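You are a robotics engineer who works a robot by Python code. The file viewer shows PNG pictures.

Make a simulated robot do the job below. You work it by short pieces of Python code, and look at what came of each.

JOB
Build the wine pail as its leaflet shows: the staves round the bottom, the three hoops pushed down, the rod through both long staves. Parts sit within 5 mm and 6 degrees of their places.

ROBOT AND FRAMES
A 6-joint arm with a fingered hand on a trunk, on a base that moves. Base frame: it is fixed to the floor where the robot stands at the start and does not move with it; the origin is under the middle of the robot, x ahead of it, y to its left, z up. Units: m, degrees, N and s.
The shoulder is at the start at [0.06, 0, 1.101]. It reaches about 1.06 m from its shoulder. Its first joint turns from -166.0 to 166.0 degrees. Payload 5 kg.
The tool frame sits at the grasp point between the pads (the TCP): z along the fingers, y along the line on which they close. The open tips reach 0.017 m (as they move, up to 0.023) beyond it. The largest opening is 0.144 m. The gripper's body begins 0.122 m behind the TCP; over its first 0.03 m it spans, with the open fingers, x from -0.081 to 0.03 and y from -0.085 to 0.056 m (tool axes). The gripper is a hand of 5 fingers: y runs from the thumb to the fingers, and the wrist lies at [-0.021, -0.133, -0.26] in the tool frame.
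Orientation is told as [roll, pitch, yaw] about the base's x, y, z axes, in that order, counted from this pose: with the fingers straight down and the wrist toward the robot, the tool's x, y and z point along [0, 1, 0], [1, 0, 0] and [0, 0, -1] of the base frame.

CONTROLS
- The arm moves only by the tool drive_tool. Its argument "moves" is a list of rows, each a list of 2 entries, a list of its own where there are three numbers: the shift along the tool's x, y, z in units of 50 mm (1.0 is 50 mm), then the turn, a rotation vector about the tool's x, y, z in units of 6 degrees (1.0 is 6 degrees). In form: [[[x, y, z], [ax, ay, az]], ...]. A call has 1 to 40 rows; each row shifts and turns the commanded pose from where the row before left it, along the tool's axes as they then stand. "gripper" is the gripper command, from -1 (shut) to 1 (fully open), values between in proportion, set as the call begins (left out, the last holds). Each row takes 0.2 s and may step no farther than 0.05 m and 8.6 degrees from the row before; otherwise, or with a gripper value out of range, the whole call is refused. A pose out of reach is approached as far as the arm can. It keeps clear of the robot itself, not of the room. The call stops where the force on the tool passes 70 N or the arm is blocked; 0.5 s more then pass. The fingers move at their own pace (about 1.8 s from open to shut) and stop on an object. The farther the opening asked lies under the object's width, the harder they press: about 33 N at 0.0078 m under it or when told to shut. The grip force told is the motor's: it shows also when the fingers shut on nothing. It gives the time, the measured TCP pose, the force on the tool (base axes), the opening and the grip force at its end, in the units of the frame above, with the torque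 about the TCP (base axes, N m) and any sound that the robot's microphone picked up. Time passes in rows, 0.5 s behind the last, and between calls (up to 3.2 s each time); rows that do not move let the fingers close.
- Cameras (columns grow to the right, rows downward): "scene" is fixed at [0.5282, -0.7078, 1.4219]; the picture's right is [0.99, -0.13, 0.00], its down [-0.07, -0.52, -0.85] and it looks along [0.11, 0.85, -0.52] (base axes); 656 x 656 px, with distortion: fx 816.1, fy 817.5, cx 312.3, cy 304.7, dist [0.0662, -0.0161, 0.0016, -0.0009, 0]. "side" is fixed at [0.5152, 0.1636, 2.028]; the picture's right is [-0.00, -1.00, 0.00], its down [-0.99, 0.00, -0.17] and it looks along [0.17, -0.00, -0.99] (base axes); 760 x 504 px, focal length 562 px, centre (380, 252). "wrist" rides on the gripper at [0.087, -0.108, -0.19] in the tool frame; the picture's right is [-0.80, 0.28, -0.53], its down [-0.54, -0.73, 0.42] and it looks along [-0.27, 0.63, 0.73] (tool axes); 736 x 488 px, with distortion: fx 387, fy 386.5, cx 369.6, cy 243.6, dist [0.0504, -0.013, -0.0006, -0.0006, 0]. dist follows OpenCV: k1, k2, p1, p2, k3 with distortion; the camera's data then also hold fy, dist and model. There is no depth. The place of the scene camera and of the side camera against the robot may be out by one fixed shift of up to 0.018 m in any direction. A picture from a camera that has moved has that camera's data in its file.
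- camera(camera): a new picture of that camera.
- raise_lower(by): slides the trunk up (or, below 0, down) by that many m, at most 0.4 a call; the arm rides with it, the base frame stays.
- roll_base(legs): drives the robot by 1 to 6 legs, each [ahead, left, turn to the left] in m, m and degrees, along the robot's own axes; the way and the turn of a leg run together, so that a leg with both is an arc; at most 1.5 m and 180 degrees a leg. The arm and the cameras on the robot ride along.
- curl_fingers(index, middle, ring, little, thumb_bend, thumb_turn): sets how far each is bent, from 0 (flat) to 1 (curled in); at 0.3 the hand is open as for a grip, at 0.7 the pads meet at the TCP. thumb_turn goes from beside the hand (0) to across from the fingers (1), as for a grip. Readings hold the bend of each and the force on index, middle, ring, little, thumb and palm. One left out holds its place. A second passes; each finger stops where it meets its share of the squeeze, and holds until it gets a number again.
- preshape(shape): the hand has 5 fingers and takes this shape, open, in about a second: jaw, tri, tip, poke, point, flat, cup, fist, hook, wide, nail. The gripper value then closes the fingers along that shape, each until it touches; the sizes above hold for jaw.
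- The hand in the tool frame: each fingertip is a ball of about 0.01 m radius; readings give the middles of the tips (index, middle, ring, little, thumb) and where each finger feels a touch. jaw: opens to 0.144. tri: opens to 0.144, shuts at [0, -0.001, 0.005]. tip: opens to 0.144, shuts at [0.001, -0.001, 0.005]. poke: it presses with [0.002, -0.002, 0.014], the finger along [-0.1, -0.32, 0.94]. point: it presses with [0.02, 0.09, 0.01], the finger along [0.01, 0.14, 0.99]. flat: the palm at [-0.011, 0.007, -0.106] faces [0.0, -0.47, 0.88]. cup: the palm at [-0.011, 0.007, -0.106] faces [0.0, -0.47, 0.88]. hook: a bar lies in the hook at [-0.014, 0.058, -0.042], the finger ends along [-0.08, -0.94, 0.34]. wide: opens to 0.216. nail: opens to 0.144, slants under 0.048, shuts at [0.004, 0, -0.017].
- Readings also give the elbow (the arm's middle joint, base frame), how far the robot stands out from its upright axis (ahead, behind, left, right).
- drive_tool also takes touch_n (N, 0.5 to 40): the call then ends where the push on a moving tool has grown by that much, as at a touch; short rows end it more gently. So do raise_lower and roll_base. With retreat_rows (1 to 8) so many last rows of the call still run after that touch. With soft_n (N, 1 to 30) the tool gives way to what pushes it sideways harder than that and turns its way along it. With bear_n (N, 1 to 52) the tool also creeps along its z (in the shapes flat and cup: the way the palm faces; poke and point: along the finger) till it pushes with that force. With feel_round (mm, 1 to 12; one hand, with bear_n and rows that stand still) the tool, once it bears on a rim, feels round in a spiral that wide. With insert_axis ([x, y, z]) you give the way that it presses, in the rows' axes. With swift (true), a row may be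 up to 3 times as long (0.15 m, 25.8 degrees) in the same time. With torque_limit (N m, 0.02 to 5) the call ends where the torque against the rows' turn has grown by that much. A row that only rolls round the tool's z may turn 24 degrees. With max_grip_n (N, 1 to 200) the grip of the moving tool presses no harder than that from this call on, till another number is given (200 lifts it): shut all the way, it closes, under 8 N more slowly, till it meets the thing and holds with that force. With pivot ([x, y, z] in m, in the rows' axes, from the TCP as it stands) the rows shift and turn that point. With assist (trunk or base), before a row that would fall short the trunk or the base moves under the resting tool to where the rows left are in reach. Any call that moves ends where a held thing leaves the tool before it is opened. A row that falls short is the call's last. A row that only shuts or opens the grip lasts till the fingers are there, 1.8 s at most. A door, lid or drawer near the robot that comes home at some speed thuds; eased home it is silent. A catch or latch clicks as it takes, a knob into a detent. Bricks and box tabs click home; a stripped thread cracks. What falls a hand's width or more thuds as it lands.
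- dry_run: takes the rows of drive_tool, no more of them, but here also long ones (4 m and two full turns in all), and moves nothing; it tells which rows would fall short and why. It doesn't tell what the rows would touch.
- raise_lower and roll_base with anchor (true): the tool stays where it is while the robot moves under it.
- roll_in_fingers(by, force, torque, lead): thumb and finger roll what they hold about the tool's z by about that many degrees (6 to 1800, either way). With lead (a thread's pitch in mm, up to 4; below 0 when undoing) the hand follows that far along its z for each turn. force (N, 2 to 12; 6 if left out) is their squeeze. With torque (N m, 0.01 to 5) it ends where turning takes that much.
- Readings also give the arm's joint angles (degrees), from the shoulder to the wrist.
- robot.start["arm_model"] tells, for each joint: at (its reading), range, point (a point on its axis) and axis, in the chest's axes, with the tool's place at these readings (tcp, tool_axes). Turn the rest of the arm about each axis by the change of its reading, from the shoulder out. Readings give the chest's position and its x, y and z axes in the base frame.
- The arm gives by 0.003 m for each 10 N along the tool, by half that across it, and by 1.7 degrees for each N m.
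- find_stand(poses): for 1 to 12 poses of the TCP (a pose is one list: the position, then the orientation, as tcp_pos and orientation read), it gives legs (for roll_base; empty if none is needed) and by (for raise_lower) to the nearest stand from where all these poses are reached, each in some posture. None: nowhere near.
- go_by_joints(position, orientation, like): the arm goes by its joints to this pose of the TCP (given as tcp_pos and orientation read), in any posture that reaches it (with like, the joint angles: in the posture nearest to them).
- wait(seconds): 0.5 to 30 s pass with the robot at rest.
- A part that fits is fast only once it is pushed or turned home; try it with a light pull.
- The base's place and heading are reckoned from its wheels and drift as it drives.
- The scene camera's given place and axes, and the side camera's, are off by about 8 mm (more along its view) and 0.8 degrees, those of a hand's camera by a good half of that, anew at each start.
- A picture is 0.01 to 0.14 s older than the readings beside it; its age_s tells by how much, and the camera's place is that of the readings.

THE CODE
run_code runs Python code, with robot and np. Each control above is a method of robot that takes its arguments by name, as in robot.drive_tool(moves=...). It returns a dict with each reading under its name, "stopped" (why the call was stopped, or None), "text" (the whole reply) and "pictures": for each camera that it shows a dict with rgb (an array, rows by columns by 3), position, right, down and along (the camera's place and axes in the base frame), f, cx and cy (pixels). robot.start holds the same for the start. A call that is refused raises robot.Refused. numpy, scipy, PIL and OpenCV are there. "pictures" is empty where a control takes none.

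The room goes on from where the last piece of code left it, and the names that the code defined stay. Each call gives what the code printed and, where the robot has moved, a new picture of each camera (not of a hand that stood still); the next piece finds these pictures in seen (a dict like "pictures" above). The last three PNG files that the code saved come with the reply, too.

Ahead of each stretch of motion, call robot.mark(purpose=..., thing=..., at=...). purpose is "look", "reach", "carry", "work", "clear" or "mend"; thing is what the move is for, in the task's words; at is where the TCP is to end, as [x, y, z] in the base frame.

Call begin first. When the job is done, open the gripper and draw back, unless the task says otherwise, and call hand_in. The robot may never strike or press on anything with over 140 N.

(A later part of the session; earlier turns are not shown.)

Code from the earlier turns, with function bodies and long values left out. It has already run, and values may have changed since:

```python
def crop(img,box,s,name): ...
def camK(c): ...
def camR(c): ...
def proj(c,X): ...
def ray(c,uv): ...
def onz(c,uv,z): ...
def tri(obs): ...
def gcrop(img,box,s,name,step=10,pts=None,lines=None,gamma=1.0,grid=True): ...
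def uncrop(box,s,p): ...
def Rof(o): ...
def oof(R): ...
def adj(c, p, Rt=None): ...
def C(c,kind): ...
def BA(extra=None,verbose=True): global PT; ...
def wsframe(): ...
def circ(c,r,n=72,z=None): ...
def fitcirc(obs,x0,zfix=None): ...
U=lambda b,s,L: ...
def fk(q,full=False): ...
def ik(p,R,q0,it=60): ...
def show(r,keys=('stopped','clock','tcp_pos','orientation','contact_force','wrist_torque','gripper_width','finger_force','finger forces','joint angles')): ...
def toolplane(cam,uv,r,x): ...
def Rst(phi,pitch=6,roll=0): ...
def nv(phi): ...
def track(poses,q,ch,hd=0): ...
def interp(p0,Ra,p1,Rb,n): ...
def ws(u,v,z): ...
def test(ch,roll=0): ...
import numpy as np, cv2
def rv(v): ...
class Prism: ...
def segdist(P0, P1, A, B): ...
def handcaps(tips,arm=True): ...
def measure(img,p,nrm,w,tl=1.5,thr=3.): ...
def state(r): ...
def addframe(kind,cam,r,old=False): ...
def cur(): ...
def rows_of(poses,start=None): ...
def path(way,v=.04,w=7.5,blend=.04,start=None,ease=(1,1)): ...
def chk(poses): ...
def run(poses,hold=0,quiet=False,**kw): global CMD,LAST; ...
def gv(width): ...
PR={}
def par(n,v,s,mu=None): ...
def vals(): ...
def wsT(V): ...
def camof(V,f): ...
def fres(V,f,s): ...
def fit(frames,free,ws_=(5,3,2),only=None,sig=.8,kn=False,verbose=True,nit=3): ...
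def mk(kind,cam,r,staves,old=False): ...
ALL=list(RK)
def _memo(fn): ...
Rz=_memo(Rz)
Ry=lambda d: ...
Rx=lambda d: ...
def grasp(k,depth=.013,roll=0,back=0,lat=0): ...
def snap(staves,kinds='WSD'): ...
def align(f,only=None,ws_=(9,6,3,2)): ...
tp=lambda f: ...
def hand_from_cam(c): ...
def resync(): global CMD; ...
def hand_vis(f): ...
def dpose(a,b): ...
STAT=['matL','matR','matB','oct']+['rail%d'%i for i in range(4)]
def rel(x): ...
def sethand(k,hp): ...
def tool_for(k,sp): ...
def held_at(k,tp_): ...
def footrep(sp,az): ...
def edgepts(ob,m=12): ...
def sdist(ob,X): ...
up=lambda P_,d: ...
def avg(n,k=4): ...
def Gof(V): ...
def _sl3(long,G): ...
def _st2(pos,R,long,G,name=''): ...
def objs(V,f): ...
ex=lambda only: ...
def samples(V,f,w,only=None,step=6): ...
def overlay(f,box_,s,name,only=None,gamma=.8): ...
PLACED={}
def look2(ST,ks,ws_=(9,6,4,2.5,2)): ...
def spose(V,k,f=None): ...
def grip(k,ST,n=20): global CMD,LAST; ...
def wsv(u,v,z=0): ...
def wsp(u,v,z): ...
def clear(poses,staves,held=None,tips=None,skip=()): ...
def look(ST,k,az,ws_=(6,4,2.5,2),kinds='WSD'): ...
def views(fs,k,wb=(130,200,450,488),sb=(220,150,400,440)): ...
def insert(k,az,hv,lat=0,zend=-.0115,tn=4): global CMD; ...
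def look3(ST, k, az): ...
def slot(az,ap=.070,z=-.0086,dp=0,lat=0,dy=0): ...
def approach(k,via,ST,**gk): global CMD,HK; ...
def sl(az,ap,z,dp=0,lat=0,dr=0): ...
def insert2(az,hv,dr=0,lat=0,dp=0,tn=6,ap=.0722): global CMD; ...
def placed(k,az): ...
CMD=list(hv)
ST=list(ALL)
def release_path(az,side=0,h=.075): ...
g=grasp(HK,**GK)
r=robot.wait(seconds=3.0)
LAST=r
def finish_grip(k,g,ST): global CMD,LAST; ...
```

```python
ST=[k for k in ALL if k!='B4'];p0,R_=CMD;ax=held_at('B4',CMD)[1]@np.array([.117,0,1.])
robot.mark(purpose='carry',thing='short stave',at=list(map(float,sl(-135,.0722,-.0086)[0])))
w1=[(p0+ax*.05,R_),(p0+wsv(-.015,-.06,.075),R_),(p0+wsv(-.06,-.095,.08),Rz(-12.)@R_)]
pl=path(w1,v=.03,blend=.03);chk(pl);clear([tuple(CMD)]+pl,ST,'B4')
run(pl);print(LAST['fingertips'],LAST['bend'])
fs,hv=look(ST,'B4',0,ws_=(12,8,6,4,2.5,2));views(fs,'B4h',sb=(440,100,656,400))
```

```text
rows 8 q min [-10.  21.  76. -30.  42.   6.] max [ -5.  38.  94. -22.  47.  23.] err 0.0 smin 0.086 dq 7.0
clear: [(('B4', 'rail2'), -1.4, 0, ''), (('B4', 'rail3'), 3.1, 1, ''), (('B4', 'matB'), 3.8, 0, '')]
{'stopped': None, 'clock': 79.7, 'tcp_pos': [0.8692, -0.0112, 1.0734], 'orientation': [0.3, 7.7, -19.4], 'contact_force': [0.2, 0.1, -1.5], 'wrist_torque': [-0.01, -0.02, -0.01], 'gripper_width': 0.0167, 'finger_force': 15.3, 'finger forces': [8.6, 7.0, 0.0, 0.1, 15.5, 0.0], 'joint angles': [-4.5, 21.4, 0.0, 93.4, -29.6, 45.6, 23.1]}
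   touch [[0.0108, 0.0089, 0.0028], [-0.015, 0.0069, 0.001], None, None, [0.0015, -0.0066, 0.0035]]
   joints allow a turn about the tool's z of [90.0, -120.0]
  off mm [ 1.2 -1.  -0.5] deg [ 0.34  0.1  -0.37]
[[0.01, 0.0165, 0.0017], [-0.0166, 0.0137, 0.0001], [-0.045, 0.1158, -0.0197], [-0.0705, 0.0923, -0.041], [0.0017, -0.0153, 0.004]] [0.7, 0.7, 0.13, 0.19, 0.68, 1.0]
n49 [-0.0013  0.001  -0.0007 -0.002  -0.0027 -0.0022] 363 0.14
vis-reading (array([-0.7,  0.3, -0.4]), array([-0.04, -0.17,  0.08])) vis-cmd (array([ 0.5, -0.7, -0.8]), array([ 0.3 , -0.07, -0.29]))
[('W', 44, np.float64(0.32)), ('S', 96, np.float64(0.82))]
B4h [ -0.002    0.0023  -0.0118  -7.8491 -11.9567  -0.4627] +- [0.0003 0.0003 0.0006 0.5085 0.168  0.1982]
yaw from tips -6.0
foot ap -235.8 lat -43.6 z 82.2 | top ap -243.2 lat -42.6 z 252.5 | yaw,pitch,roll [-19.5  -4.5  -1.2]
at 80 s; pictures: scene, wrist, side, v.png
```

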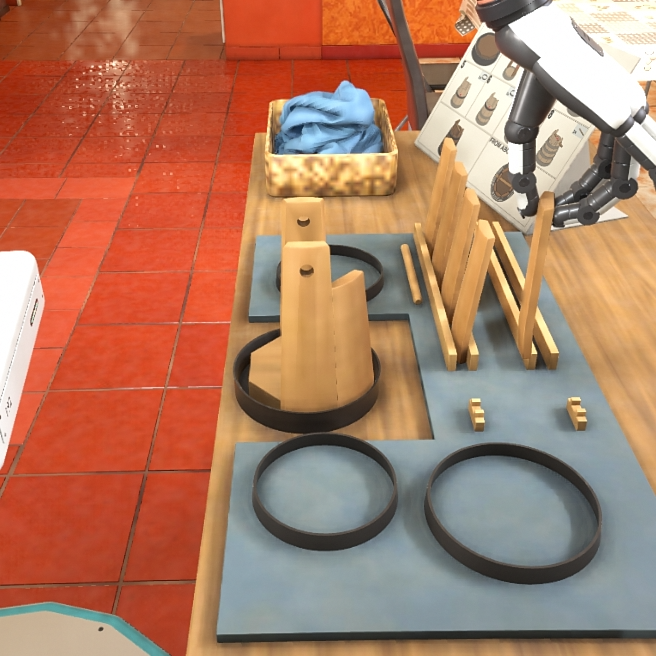

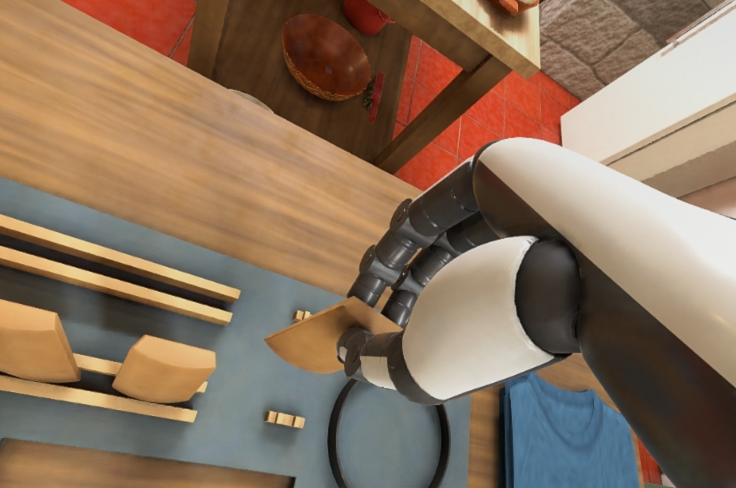

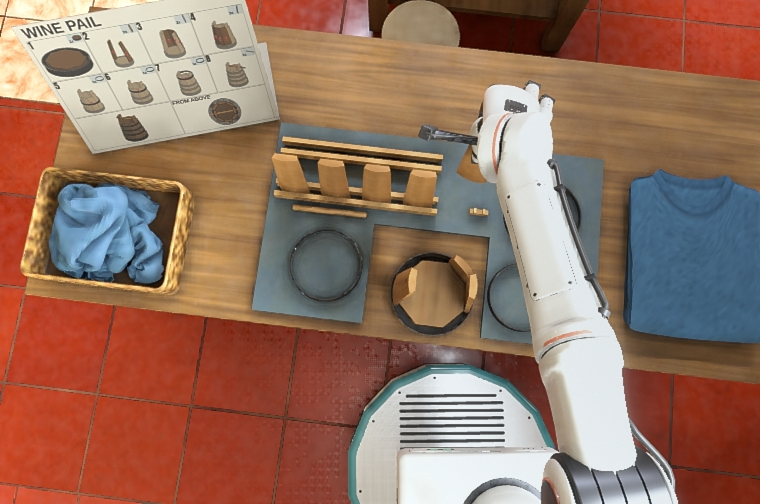

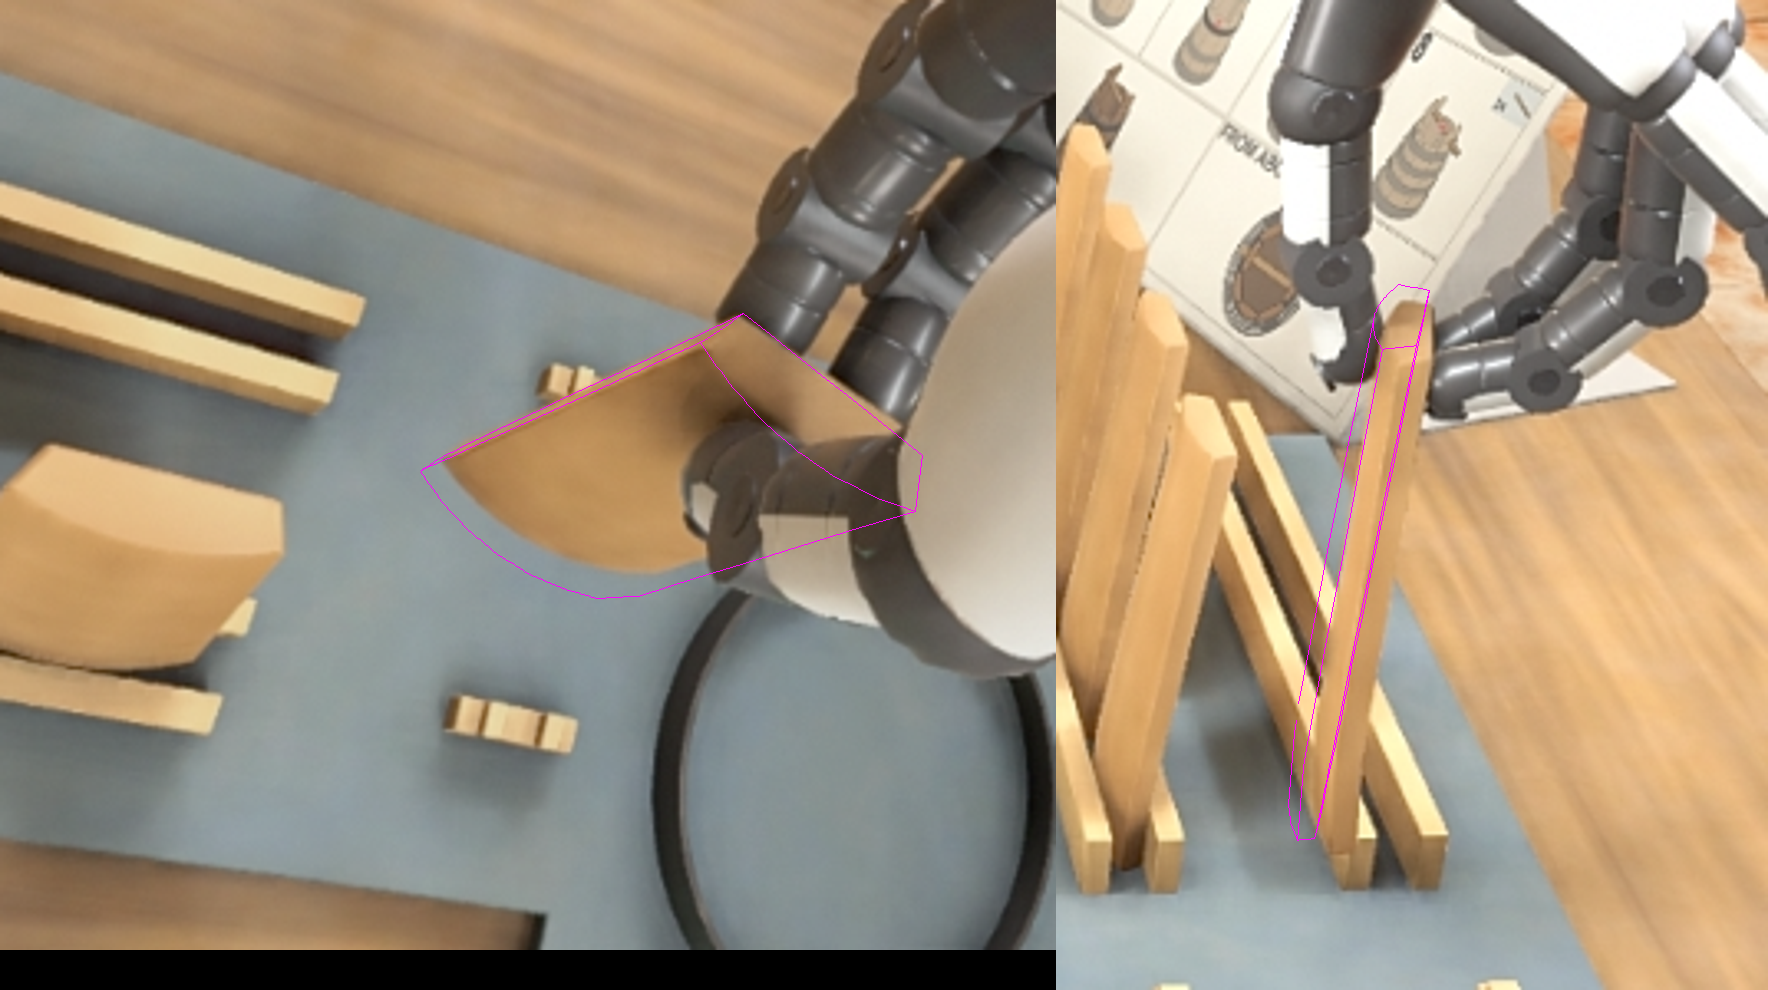

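```python
def refit(fs,k,starts,ws_=(6,4,2.5,2)):
    best=None
    for s in starts:
        PR[k][0]=np.array(s,float);PR[k][1]=np.array(s,float)
        fit(list(fs.values()),[k],only=[k],ws_=ws_,verbose=False)
        sc=sum((np.exp(-(fres(vals(),f,f['s'])/.6)**2)*f['s']['w']).sum() for f in fs.values() if 's' in f)
        print(PR[k][0],round(sc,1))
        if best is None or sc>best[0]: best=(sc,PR[k][0].copy())
    PR[k][0]=best[1]
refit(fs,'B4h',[[-.003,.005,-.008,-4,p,-.5] for p in (-13.5,-15)])
views(fs,'B4h',sb=(440,100,656,400))
```

```text
[ -0.0027   0.0057  -0.0085  -2.4245 -13.4029  -1.9213] 102.6
[ -0.0027   0.0057  -0.0085  -2.4362 -13.4076  -1.9218] 102.6
at 80 s; pictures: v.png
```

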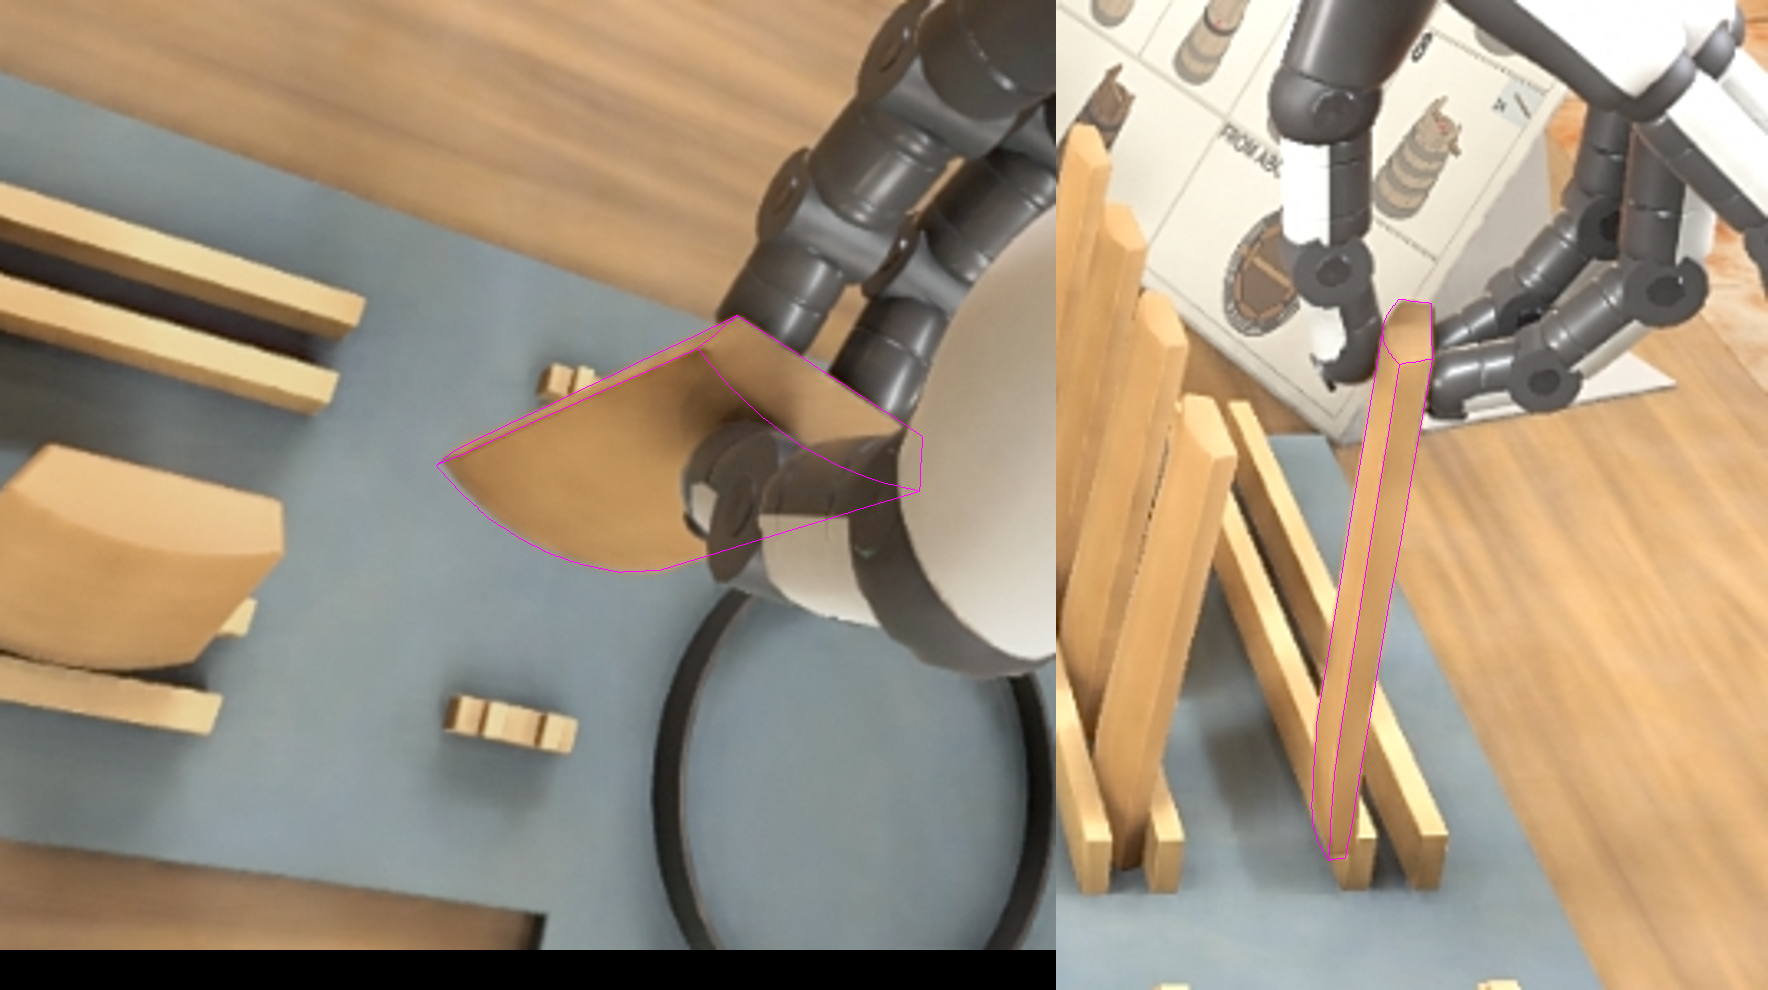

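```python
CMD=list(hv)
r=robot.curl_fingers(index=.76,middle=.76,thumb_bend=.76,ring=0,little=0);LAST=r;print(r['fingertips'],r['bend'],r['finger forces'])
hov=sl(-135,.075,.030,0,+.007,-1)
zc=CMD[0][2]
way=[(wsp(.135,-.035,0)*[1,1,0]+[0,0,zc],Rz(-60.)@CMD[1]),sl(-135,.10,.075,0,.035,-1),hov]
pl=path(way,blend=.03);chk(pl);clear([tuple(CMD)]+pl,ST,'B4');clear([hov,sl(-135,.0722,.024,0,0,-1),sl(-135,.0722,-.0086)],ST,'B4')
```

```text
[[0.0094, 0.0158, 0.0023], [-0.0146, 0.0145, -0.0008], [-0.0448, 0.125, -0.0237], [-0.0727, 0.1015, -0.045], [0.0022, -0.0144, 0.0052]] [0.7, 0.71, 0.09, 0.08, 0.69, 1.0] [8.5, 6.5, 0.0, 0.0, 15.2, 0.0]
rows 20 q min [-21.  17.  88. -55.  46.  28.] max [ -5.  25.  99. -32. 107. 134.] err 0.0 smin 0.093 dq 10.0
clear: [(('hand', 'B3'), 5.9, 19, 'f1'), (('hand', 'B1'), 7.5, 17, 'f2'), (('B4', 'B3_f'), 8.2, 19, ''), (('B4', 'B3'), 8.2, 19, ''), (('B4', 'oct'), 10.7, 19, ''), (('B4', 'B2'), 12.8, 10, '')]
clear: [(('B4', 'B3'), 0.1, 1, ''), (('B4', 'B3_f'), 0.3, 1, ''), (('hand', 'B3'), 1.0, 0, 'f1'), (('B4', 'oct'), 2.3, 1, ''), (('hand', 'B2'), 19.4, 0, 'f0'), (('hand', 'B1'), 19.6, 0, 'f0')]
at 81 s; pictures: scene, wrist, side
```

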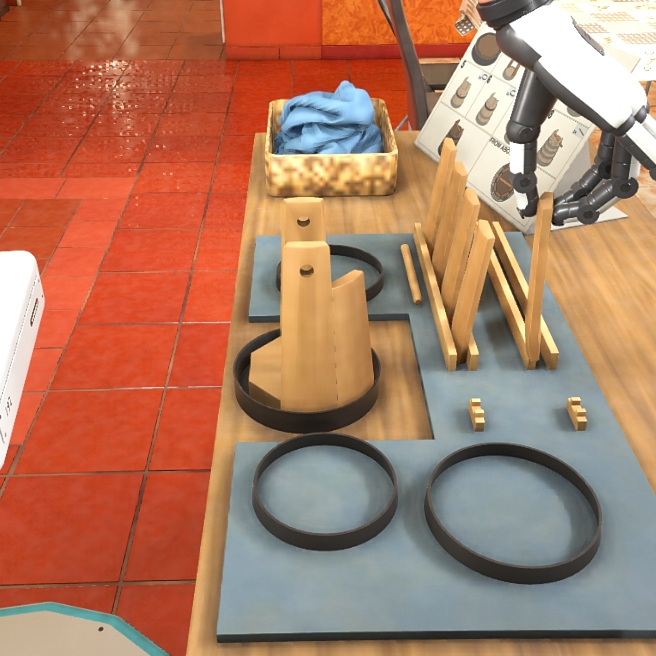

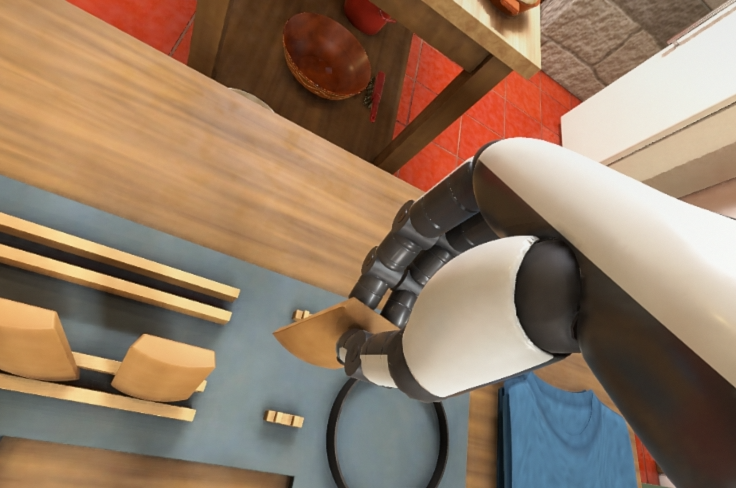

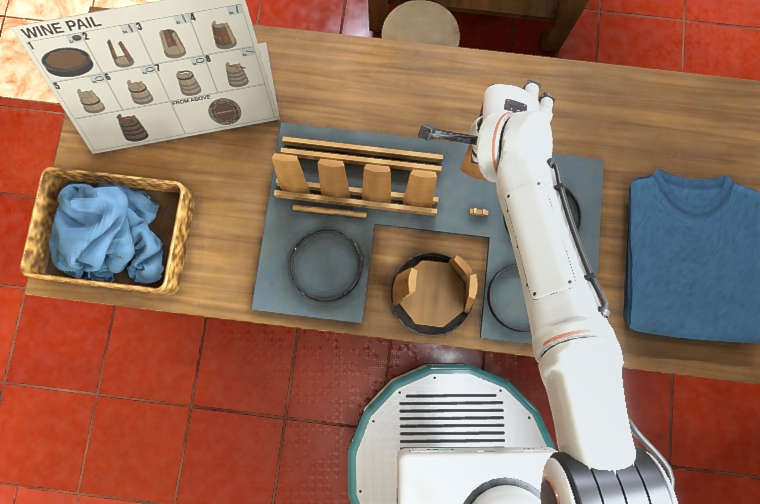

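```python
def lookh(ST,k,az,starts=None):
    fs=snap(ST+[k+'h'])
    align(fs['W'],only=STAT+[s for s in ST if s not in PLACED],ws_=(7,5,3,2));hv=hand_vis(fs['W'])
    print('vis-reading',dpose(hv,cur()),'vis-cmd',dpose(hv,CMD))
    for f in fs.values(): f['st']['p'],f['st']['R']=hv
    x=PR[k+'h'][0].copy();refit(fs,k+'h',[x+[0,0,0,0,d,0] for d in (starts or (0,-2.5))])
    print(footrep(held_at(k,hv),az));return fs,hv
fs,hv=lookh(ST,'B4',0,(-3.5,))
r=robot.wait(seconds=1.0);LAST=r;print(r['clock'],r['fingertips'],r['bend'],r['finger forces'])
fs,hv=lookh(ST,'B4',0,(0,));views(fs,'B4h',sb=(440,100,656,400))
```

```text
n52 [-0.0016  0.0008 -0.0004 -0.0009 -0.0029 -0.0008] 363 0.14
vis-reading (array([-0.7,  1.3, -0.2]), array([-0.16, -0.07, -0.07])) vis-cmd (array([ 0.1, -0.2,  0.4]), array([-0.18,  0.22,  0.17]))
[ -0.003    0.0047  -0.0083  -3.4109 -16.6189  -2.8526] 100.6
foot ap -249.1 lat -55.1 z 79.0 | top ap -245.1 lat -44.1 z 249.1 | yaw,pitch,roll [-14.9  -8.9  -3.2]
81.6 [[0.0094, 0.0158, 0.0023], [-0.0146, 0.0145, -0.0008], [-0.0451, 0.1261, -0.0257], [-0.0735, 0.1011, -0.0474], [0.0022, -0.0144, 0.0052]] [0.7, 0.71, 0.08, 0.08, 0.69, 1.0] [8.5, 6.5, 0.0, 0.1, 15.1, 0.1]
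n55 [-0.0016  0.0008 -0.0004 -0.0008 -0.003  -0.0009] 364 0.14
vis-reading (array([-0.7,  1.3, -0.2]), array([-0.16, -0.07, -0.07])) vis-cmd (array([ 0.1, -0.2,  0.3]), array([-0.18,  0.22,  0.16]))
[ -0.003    0.0046  -0.0084  -3.3551 -16.7767  -2.8362] 101.0
foot ap -249.5 lat -55.1 z 79.1 | top ap -245.0 lat -44.1 z 249.1 | yaw,pitch,roll [-14.9  -9.1  -3.2]
at 82 s; pictures: scene, wrist, side, v.png
```

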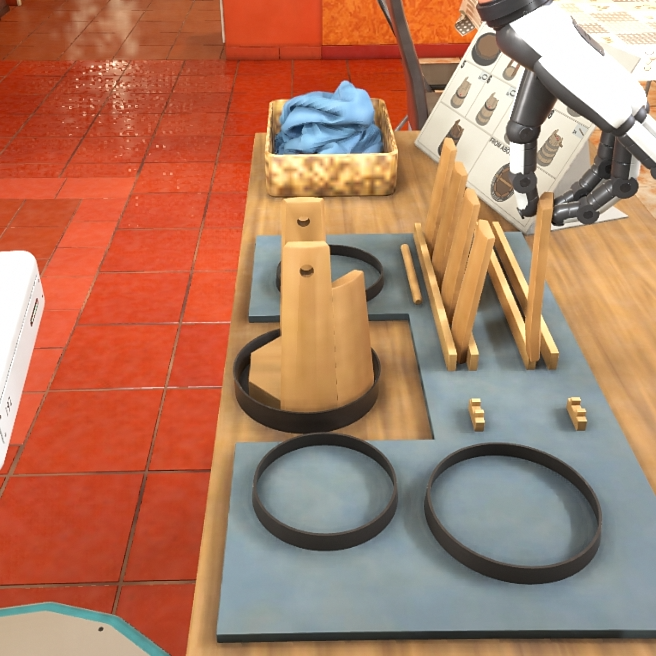

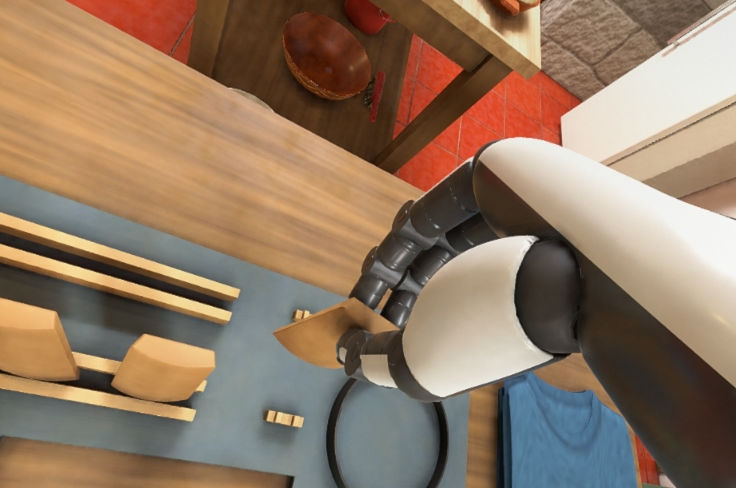

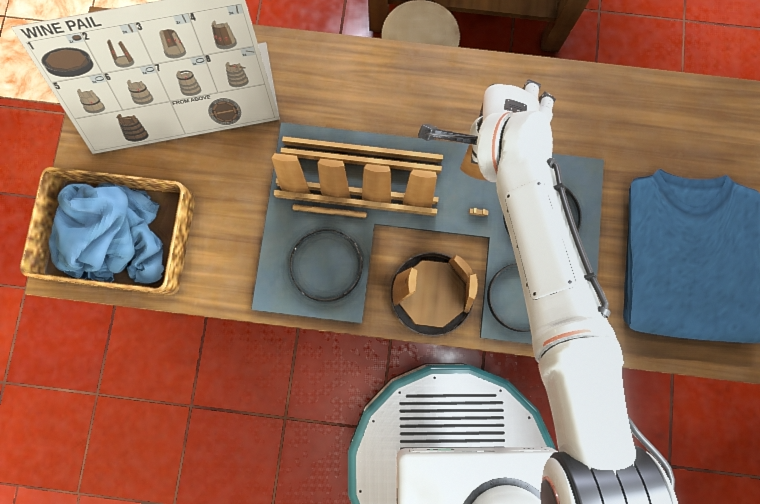

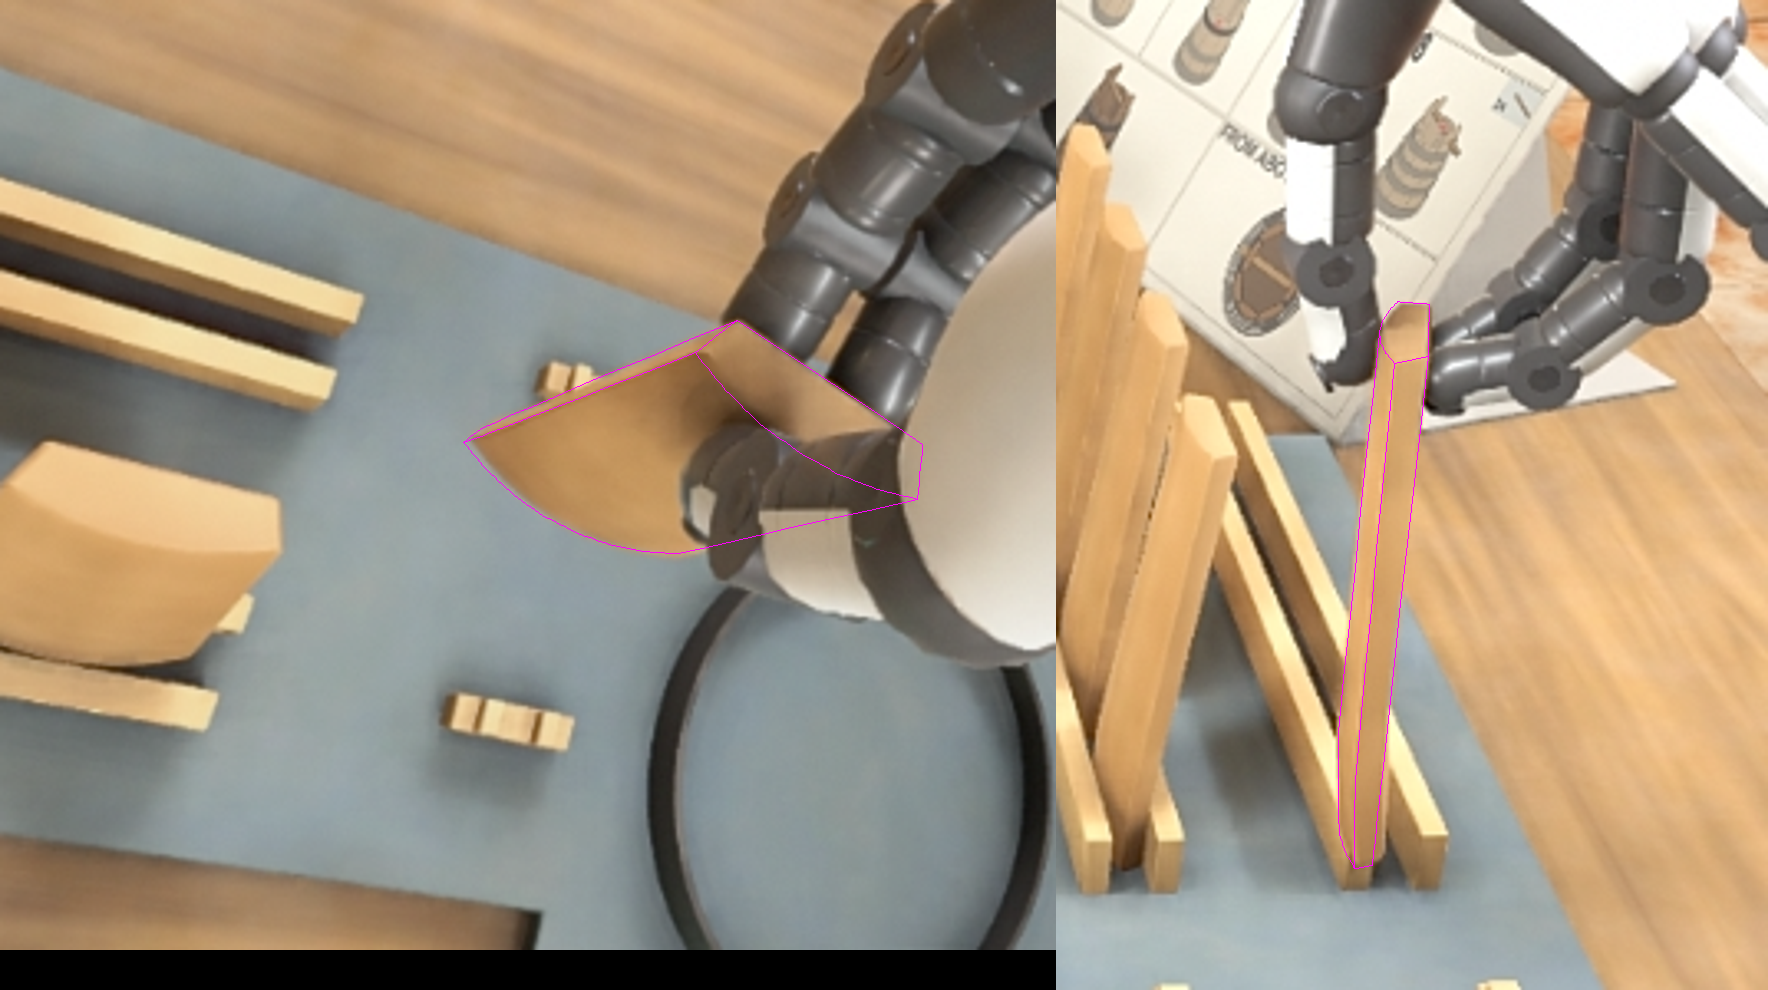

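```python
CMD=list(hv)
hov=sl(-135,.075,.030,0,+.007,-1);print(oof(hov[1]))
way=[(wsp(.14,-.025,0)*[1,1,0]+[0,0,zc+.01],Rz(-55.)@CMD[1]@Rx(4)),sl(-135,.105,.085,0,.022,-1),sl(-135,.085,.05,0,.012,-1),hov]
pl=path(way,blend=.025);chk(pl);clear([tuple(CMD)]+pl,ST,'B4');clear([hov,sl(-135,.0722,.024,0,0,-1.5),sl(-135,.0722,.004,0,0,-.6),sl(-135,.0722,-.0086)],ST,'B4')
TO2=np.array(LAST['fingertips']);TO2[:2,1]=.028;TO2[:2,2]=.004;TO2[4,1]=-.028;e=sl(-135,.0722,-.0086)
clear([e,up(e,.08)],ST,None,TO2)
```

```text
[   2.9235   16.6261 -137.8171]
rows 20 q min [-21.  17.  91. -51.  47.  27.] max [ -5.  22. 101. -32. 103. 137.] err 0.0 smin 0.094 dq 9.0
clear: [(('hand', 'B3'), 7.0, 19, 'f1'), (('B4', 'B3_f'), 8.2, 19, ''), (('B4', 'B3'), 8.2, 19, ''), (('hand', 'B1'), 10.2, 17, 'f2'), (('B4', 'oct'), 10.7, 19, ''), (('B4', 'B2'), 14.6, 9, ''), (('hand', 'B2'), 19.6, 19, 'f0')]
clear: [(('B4', 'B3'), 0.1, 2, ''), (('B4', 'B3_f'), 0.3, 2, ''), (('B4', 'oct'), 2.3, 2, ''), (('hand', 'B3'), 3.1, 0, 'f1'), (('hand', 'B1'), 16.5, 0, 'f0'), (('hand', 'B2'), 18.3, 0, 'f0')]
clear: [(('hand', 'B3'), 4.4, 0, 'f1'), (('hand', 'B1'), 17.2, 0, 'f0')]
at 82 s; pictures: none, as the robot has not moved
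```

```python
run(pl);print(LAST['fingertips'],LAST['bend'])
fs,hv=lookh(ST,'B4',-135,(0,2));views(fs,'B4h',sb=(240,150,420,440))
```

```text
{'stopped': None, 'clock': 86.6, 'tcp_pos': [0.6924, 0.0881, 1.026], 'orientation': [2.5, 16.5, -137.9], 'contact_force': [-0.8, -0.5, -1.0], 'wrist_torque': [-0.01, 0.03, 0.02], 'gripper_width': 0.0166, 'finger_force': 15.0, 'finger forces': [8.5, 6.8, 0.0, 0.0, 15.1, 0.1], 'joint angles': [-21.3, 19.9, 0.0, 101.1, -37.0, 92.8, 136.1]}
   touch [[0.0091, 0.0075, 0.0023], [-0.0142, 0.006, 0.0006], None, None, [0.0005, -0.0063, 0.003]]
   joints allow a turn about the tool's z of [70.0, -130.0]
  off mm [ 0.3 -1.   1.4] deg [0.22 0.37 0.04]
[[0.0087, 0.0148, 0.002], [-0.0147, 0.0129, -0.0011], [-0.0451, 0.1261, -0.0257], [-0.0735, 0.1011, -0.0474], [0.0022, -0.0144, 0.0052]] [0.7, 0.71, 0.08, 0.08, 0.69, 1.0]
n58 [ 0.0002 -0.0008 -0.0011 -0.001  -0.0012 -0.0006] 250 0.22
vis-reading (array([-0.6, -0.6,  0.1]), array([-0.12, -0.05, -0.05])) vis-cmd (array([-0.3, -1.7,  1.4]), array([ 0.09,  0.32, -0.02]))
[ -0.0035   0.0046  -0.0086  -3.2544 -17.3371  -2.9612] 56.9
[ -0.0035   0.0046  -0.0086  -3.2404 -17.3291  -2.9653] 56.8
foot ap 71.4 lat 4.7 z 31.4 | top ap 53.8 lat 8.9 z 200.9 | yaw,pitch,roll [ 0.8 -0.8 -1.4]
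at 87 s; pictures: scene, wrist, side, v.png
```

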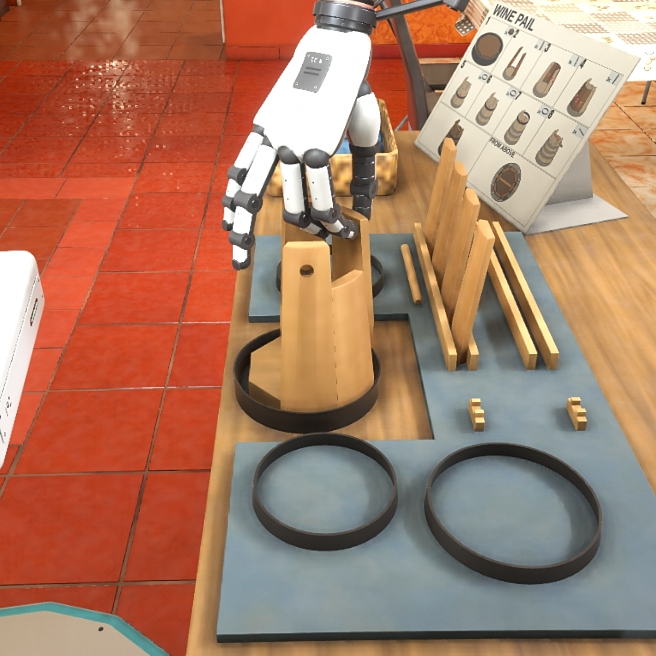

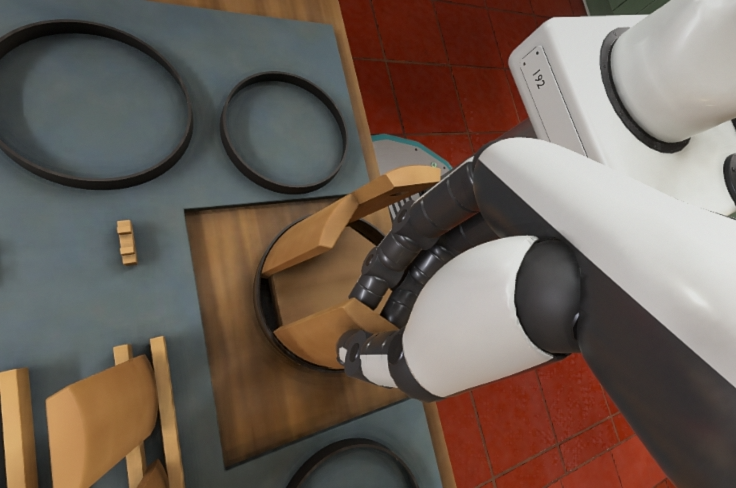

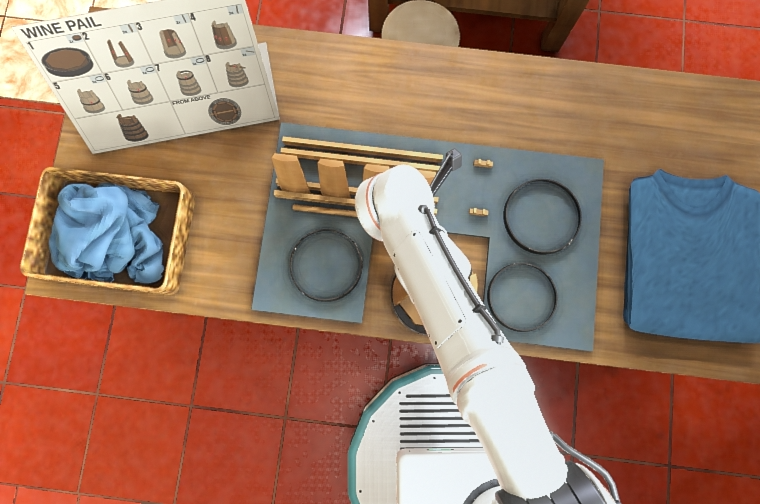

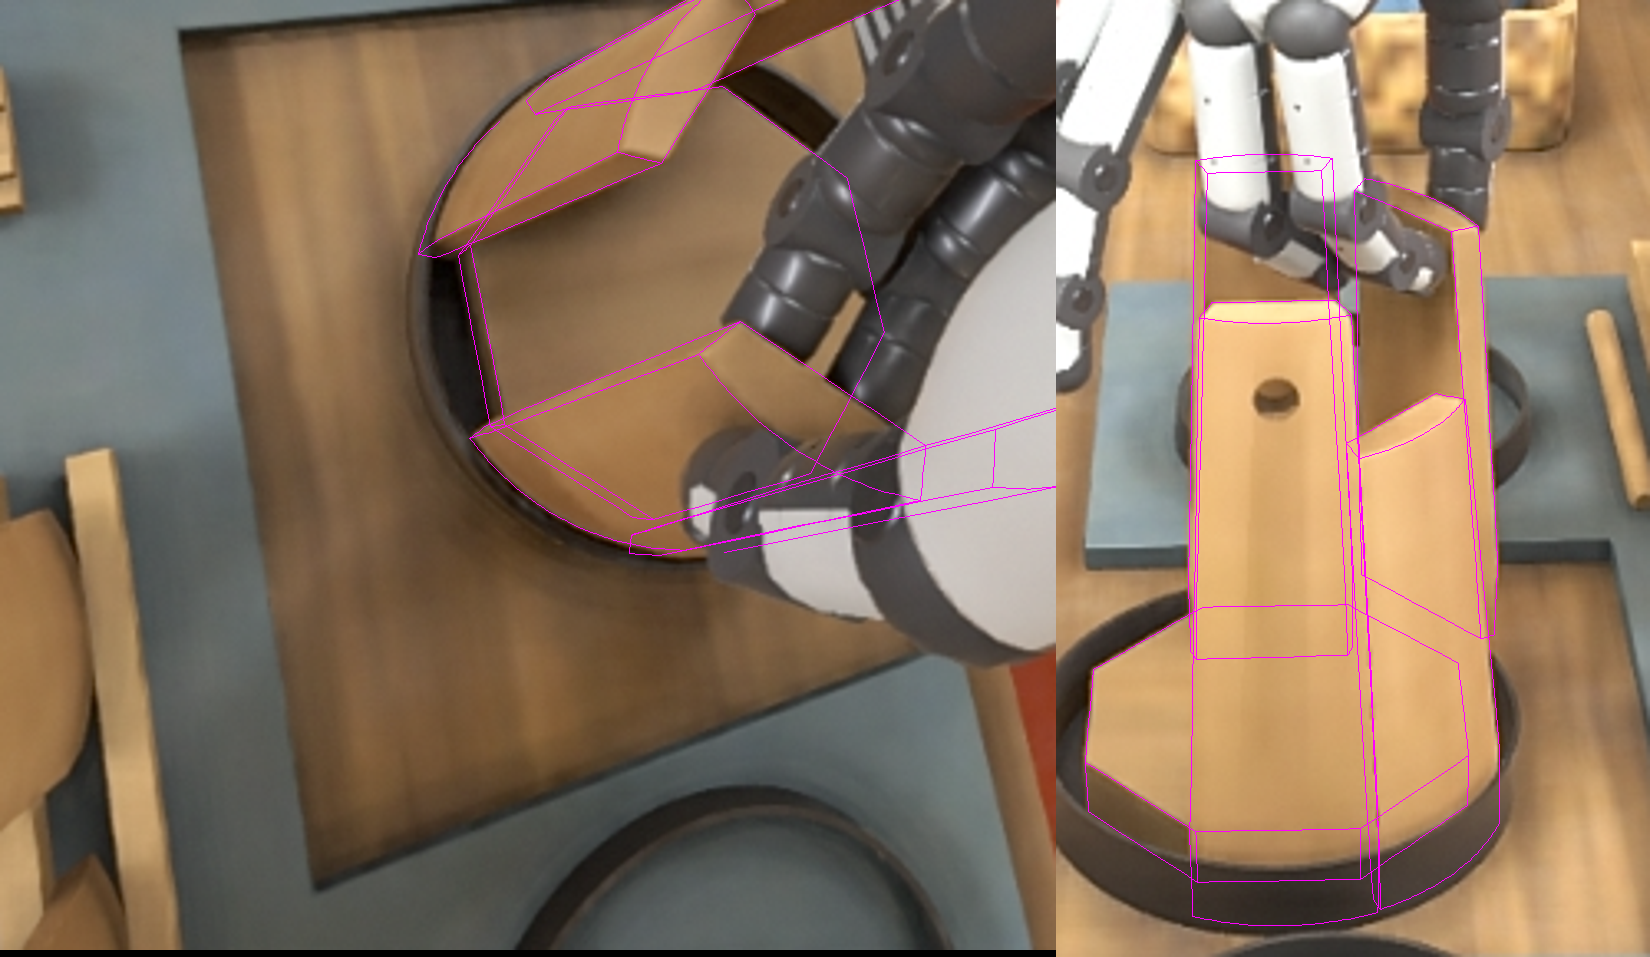

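```python
insert2(-135,hv,dr=-1.4,lat=+.0005)
fs,hv=look3(ST,'B4',-135);views(fs,'B4',sb=(240,150,420,440))
```

```text
{'stopped': "stopped in row 12: the force on the tool changed by as much as was asked; the commanded pose now lies on the row's line, as far along as the tool got", 'clock': 89.8, 'tcp_pos': [0.6858, 0.0948, 0.9857], 'orientation': [4.4, 17.3, -137.4], 'contact_force': [-0.4, -0.3, -0.5], 'wrist_torque': [0.03, 0.01, -0.03], 'gripper_width': 0.0164, 'finger_force': 16.0, 'finger forces': [8.7, 7.2, 0.1, 0.0, 15.7, 0.1], 'joint angles': [-23.0, 21.5, 0.0, 105.2, -34.8, 84.4, 143.0]}
   touch [[0.0089, 0.0081, 0.0033], [-0.0132, 0.0059, 0.0023], None, None, [0.0017, -0.009, 0.0029]]
   joints allow a turn about the tool's z of [70.0, -120.0]
   stopped in row 12 the force on the tool changed by as much as was asked; the commanded pose now lies on the row's line, as far along as the tool got
  off mm [1.2 0.4 2.2] deg [-0.08 -0.33  0.06]
n61 [ 0.0019 -0.0001 -0.0006  0.001   0.0046 -0.0021] 211 0.17
vis-cmd (array([-1.8, -0.8,  0.6]), array([-0.16, -0.29, -0.1 ]))
if unslipped: foot ap 72.4 lat 0.3 z -8.3 | top ap 51.5 lat -1.1 z 160.9 | yaw,pitch,roll [0.7 0.3 0.6]
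fit: foot ap 72.5 lat -0.3 z -8.3 | top ap 51.9 lat -0.7 z 161.0 | yaw,pitch,roll [0.1 0.2 0.1]
at 90 s; pictures: scene, wrist, side, v.png
```

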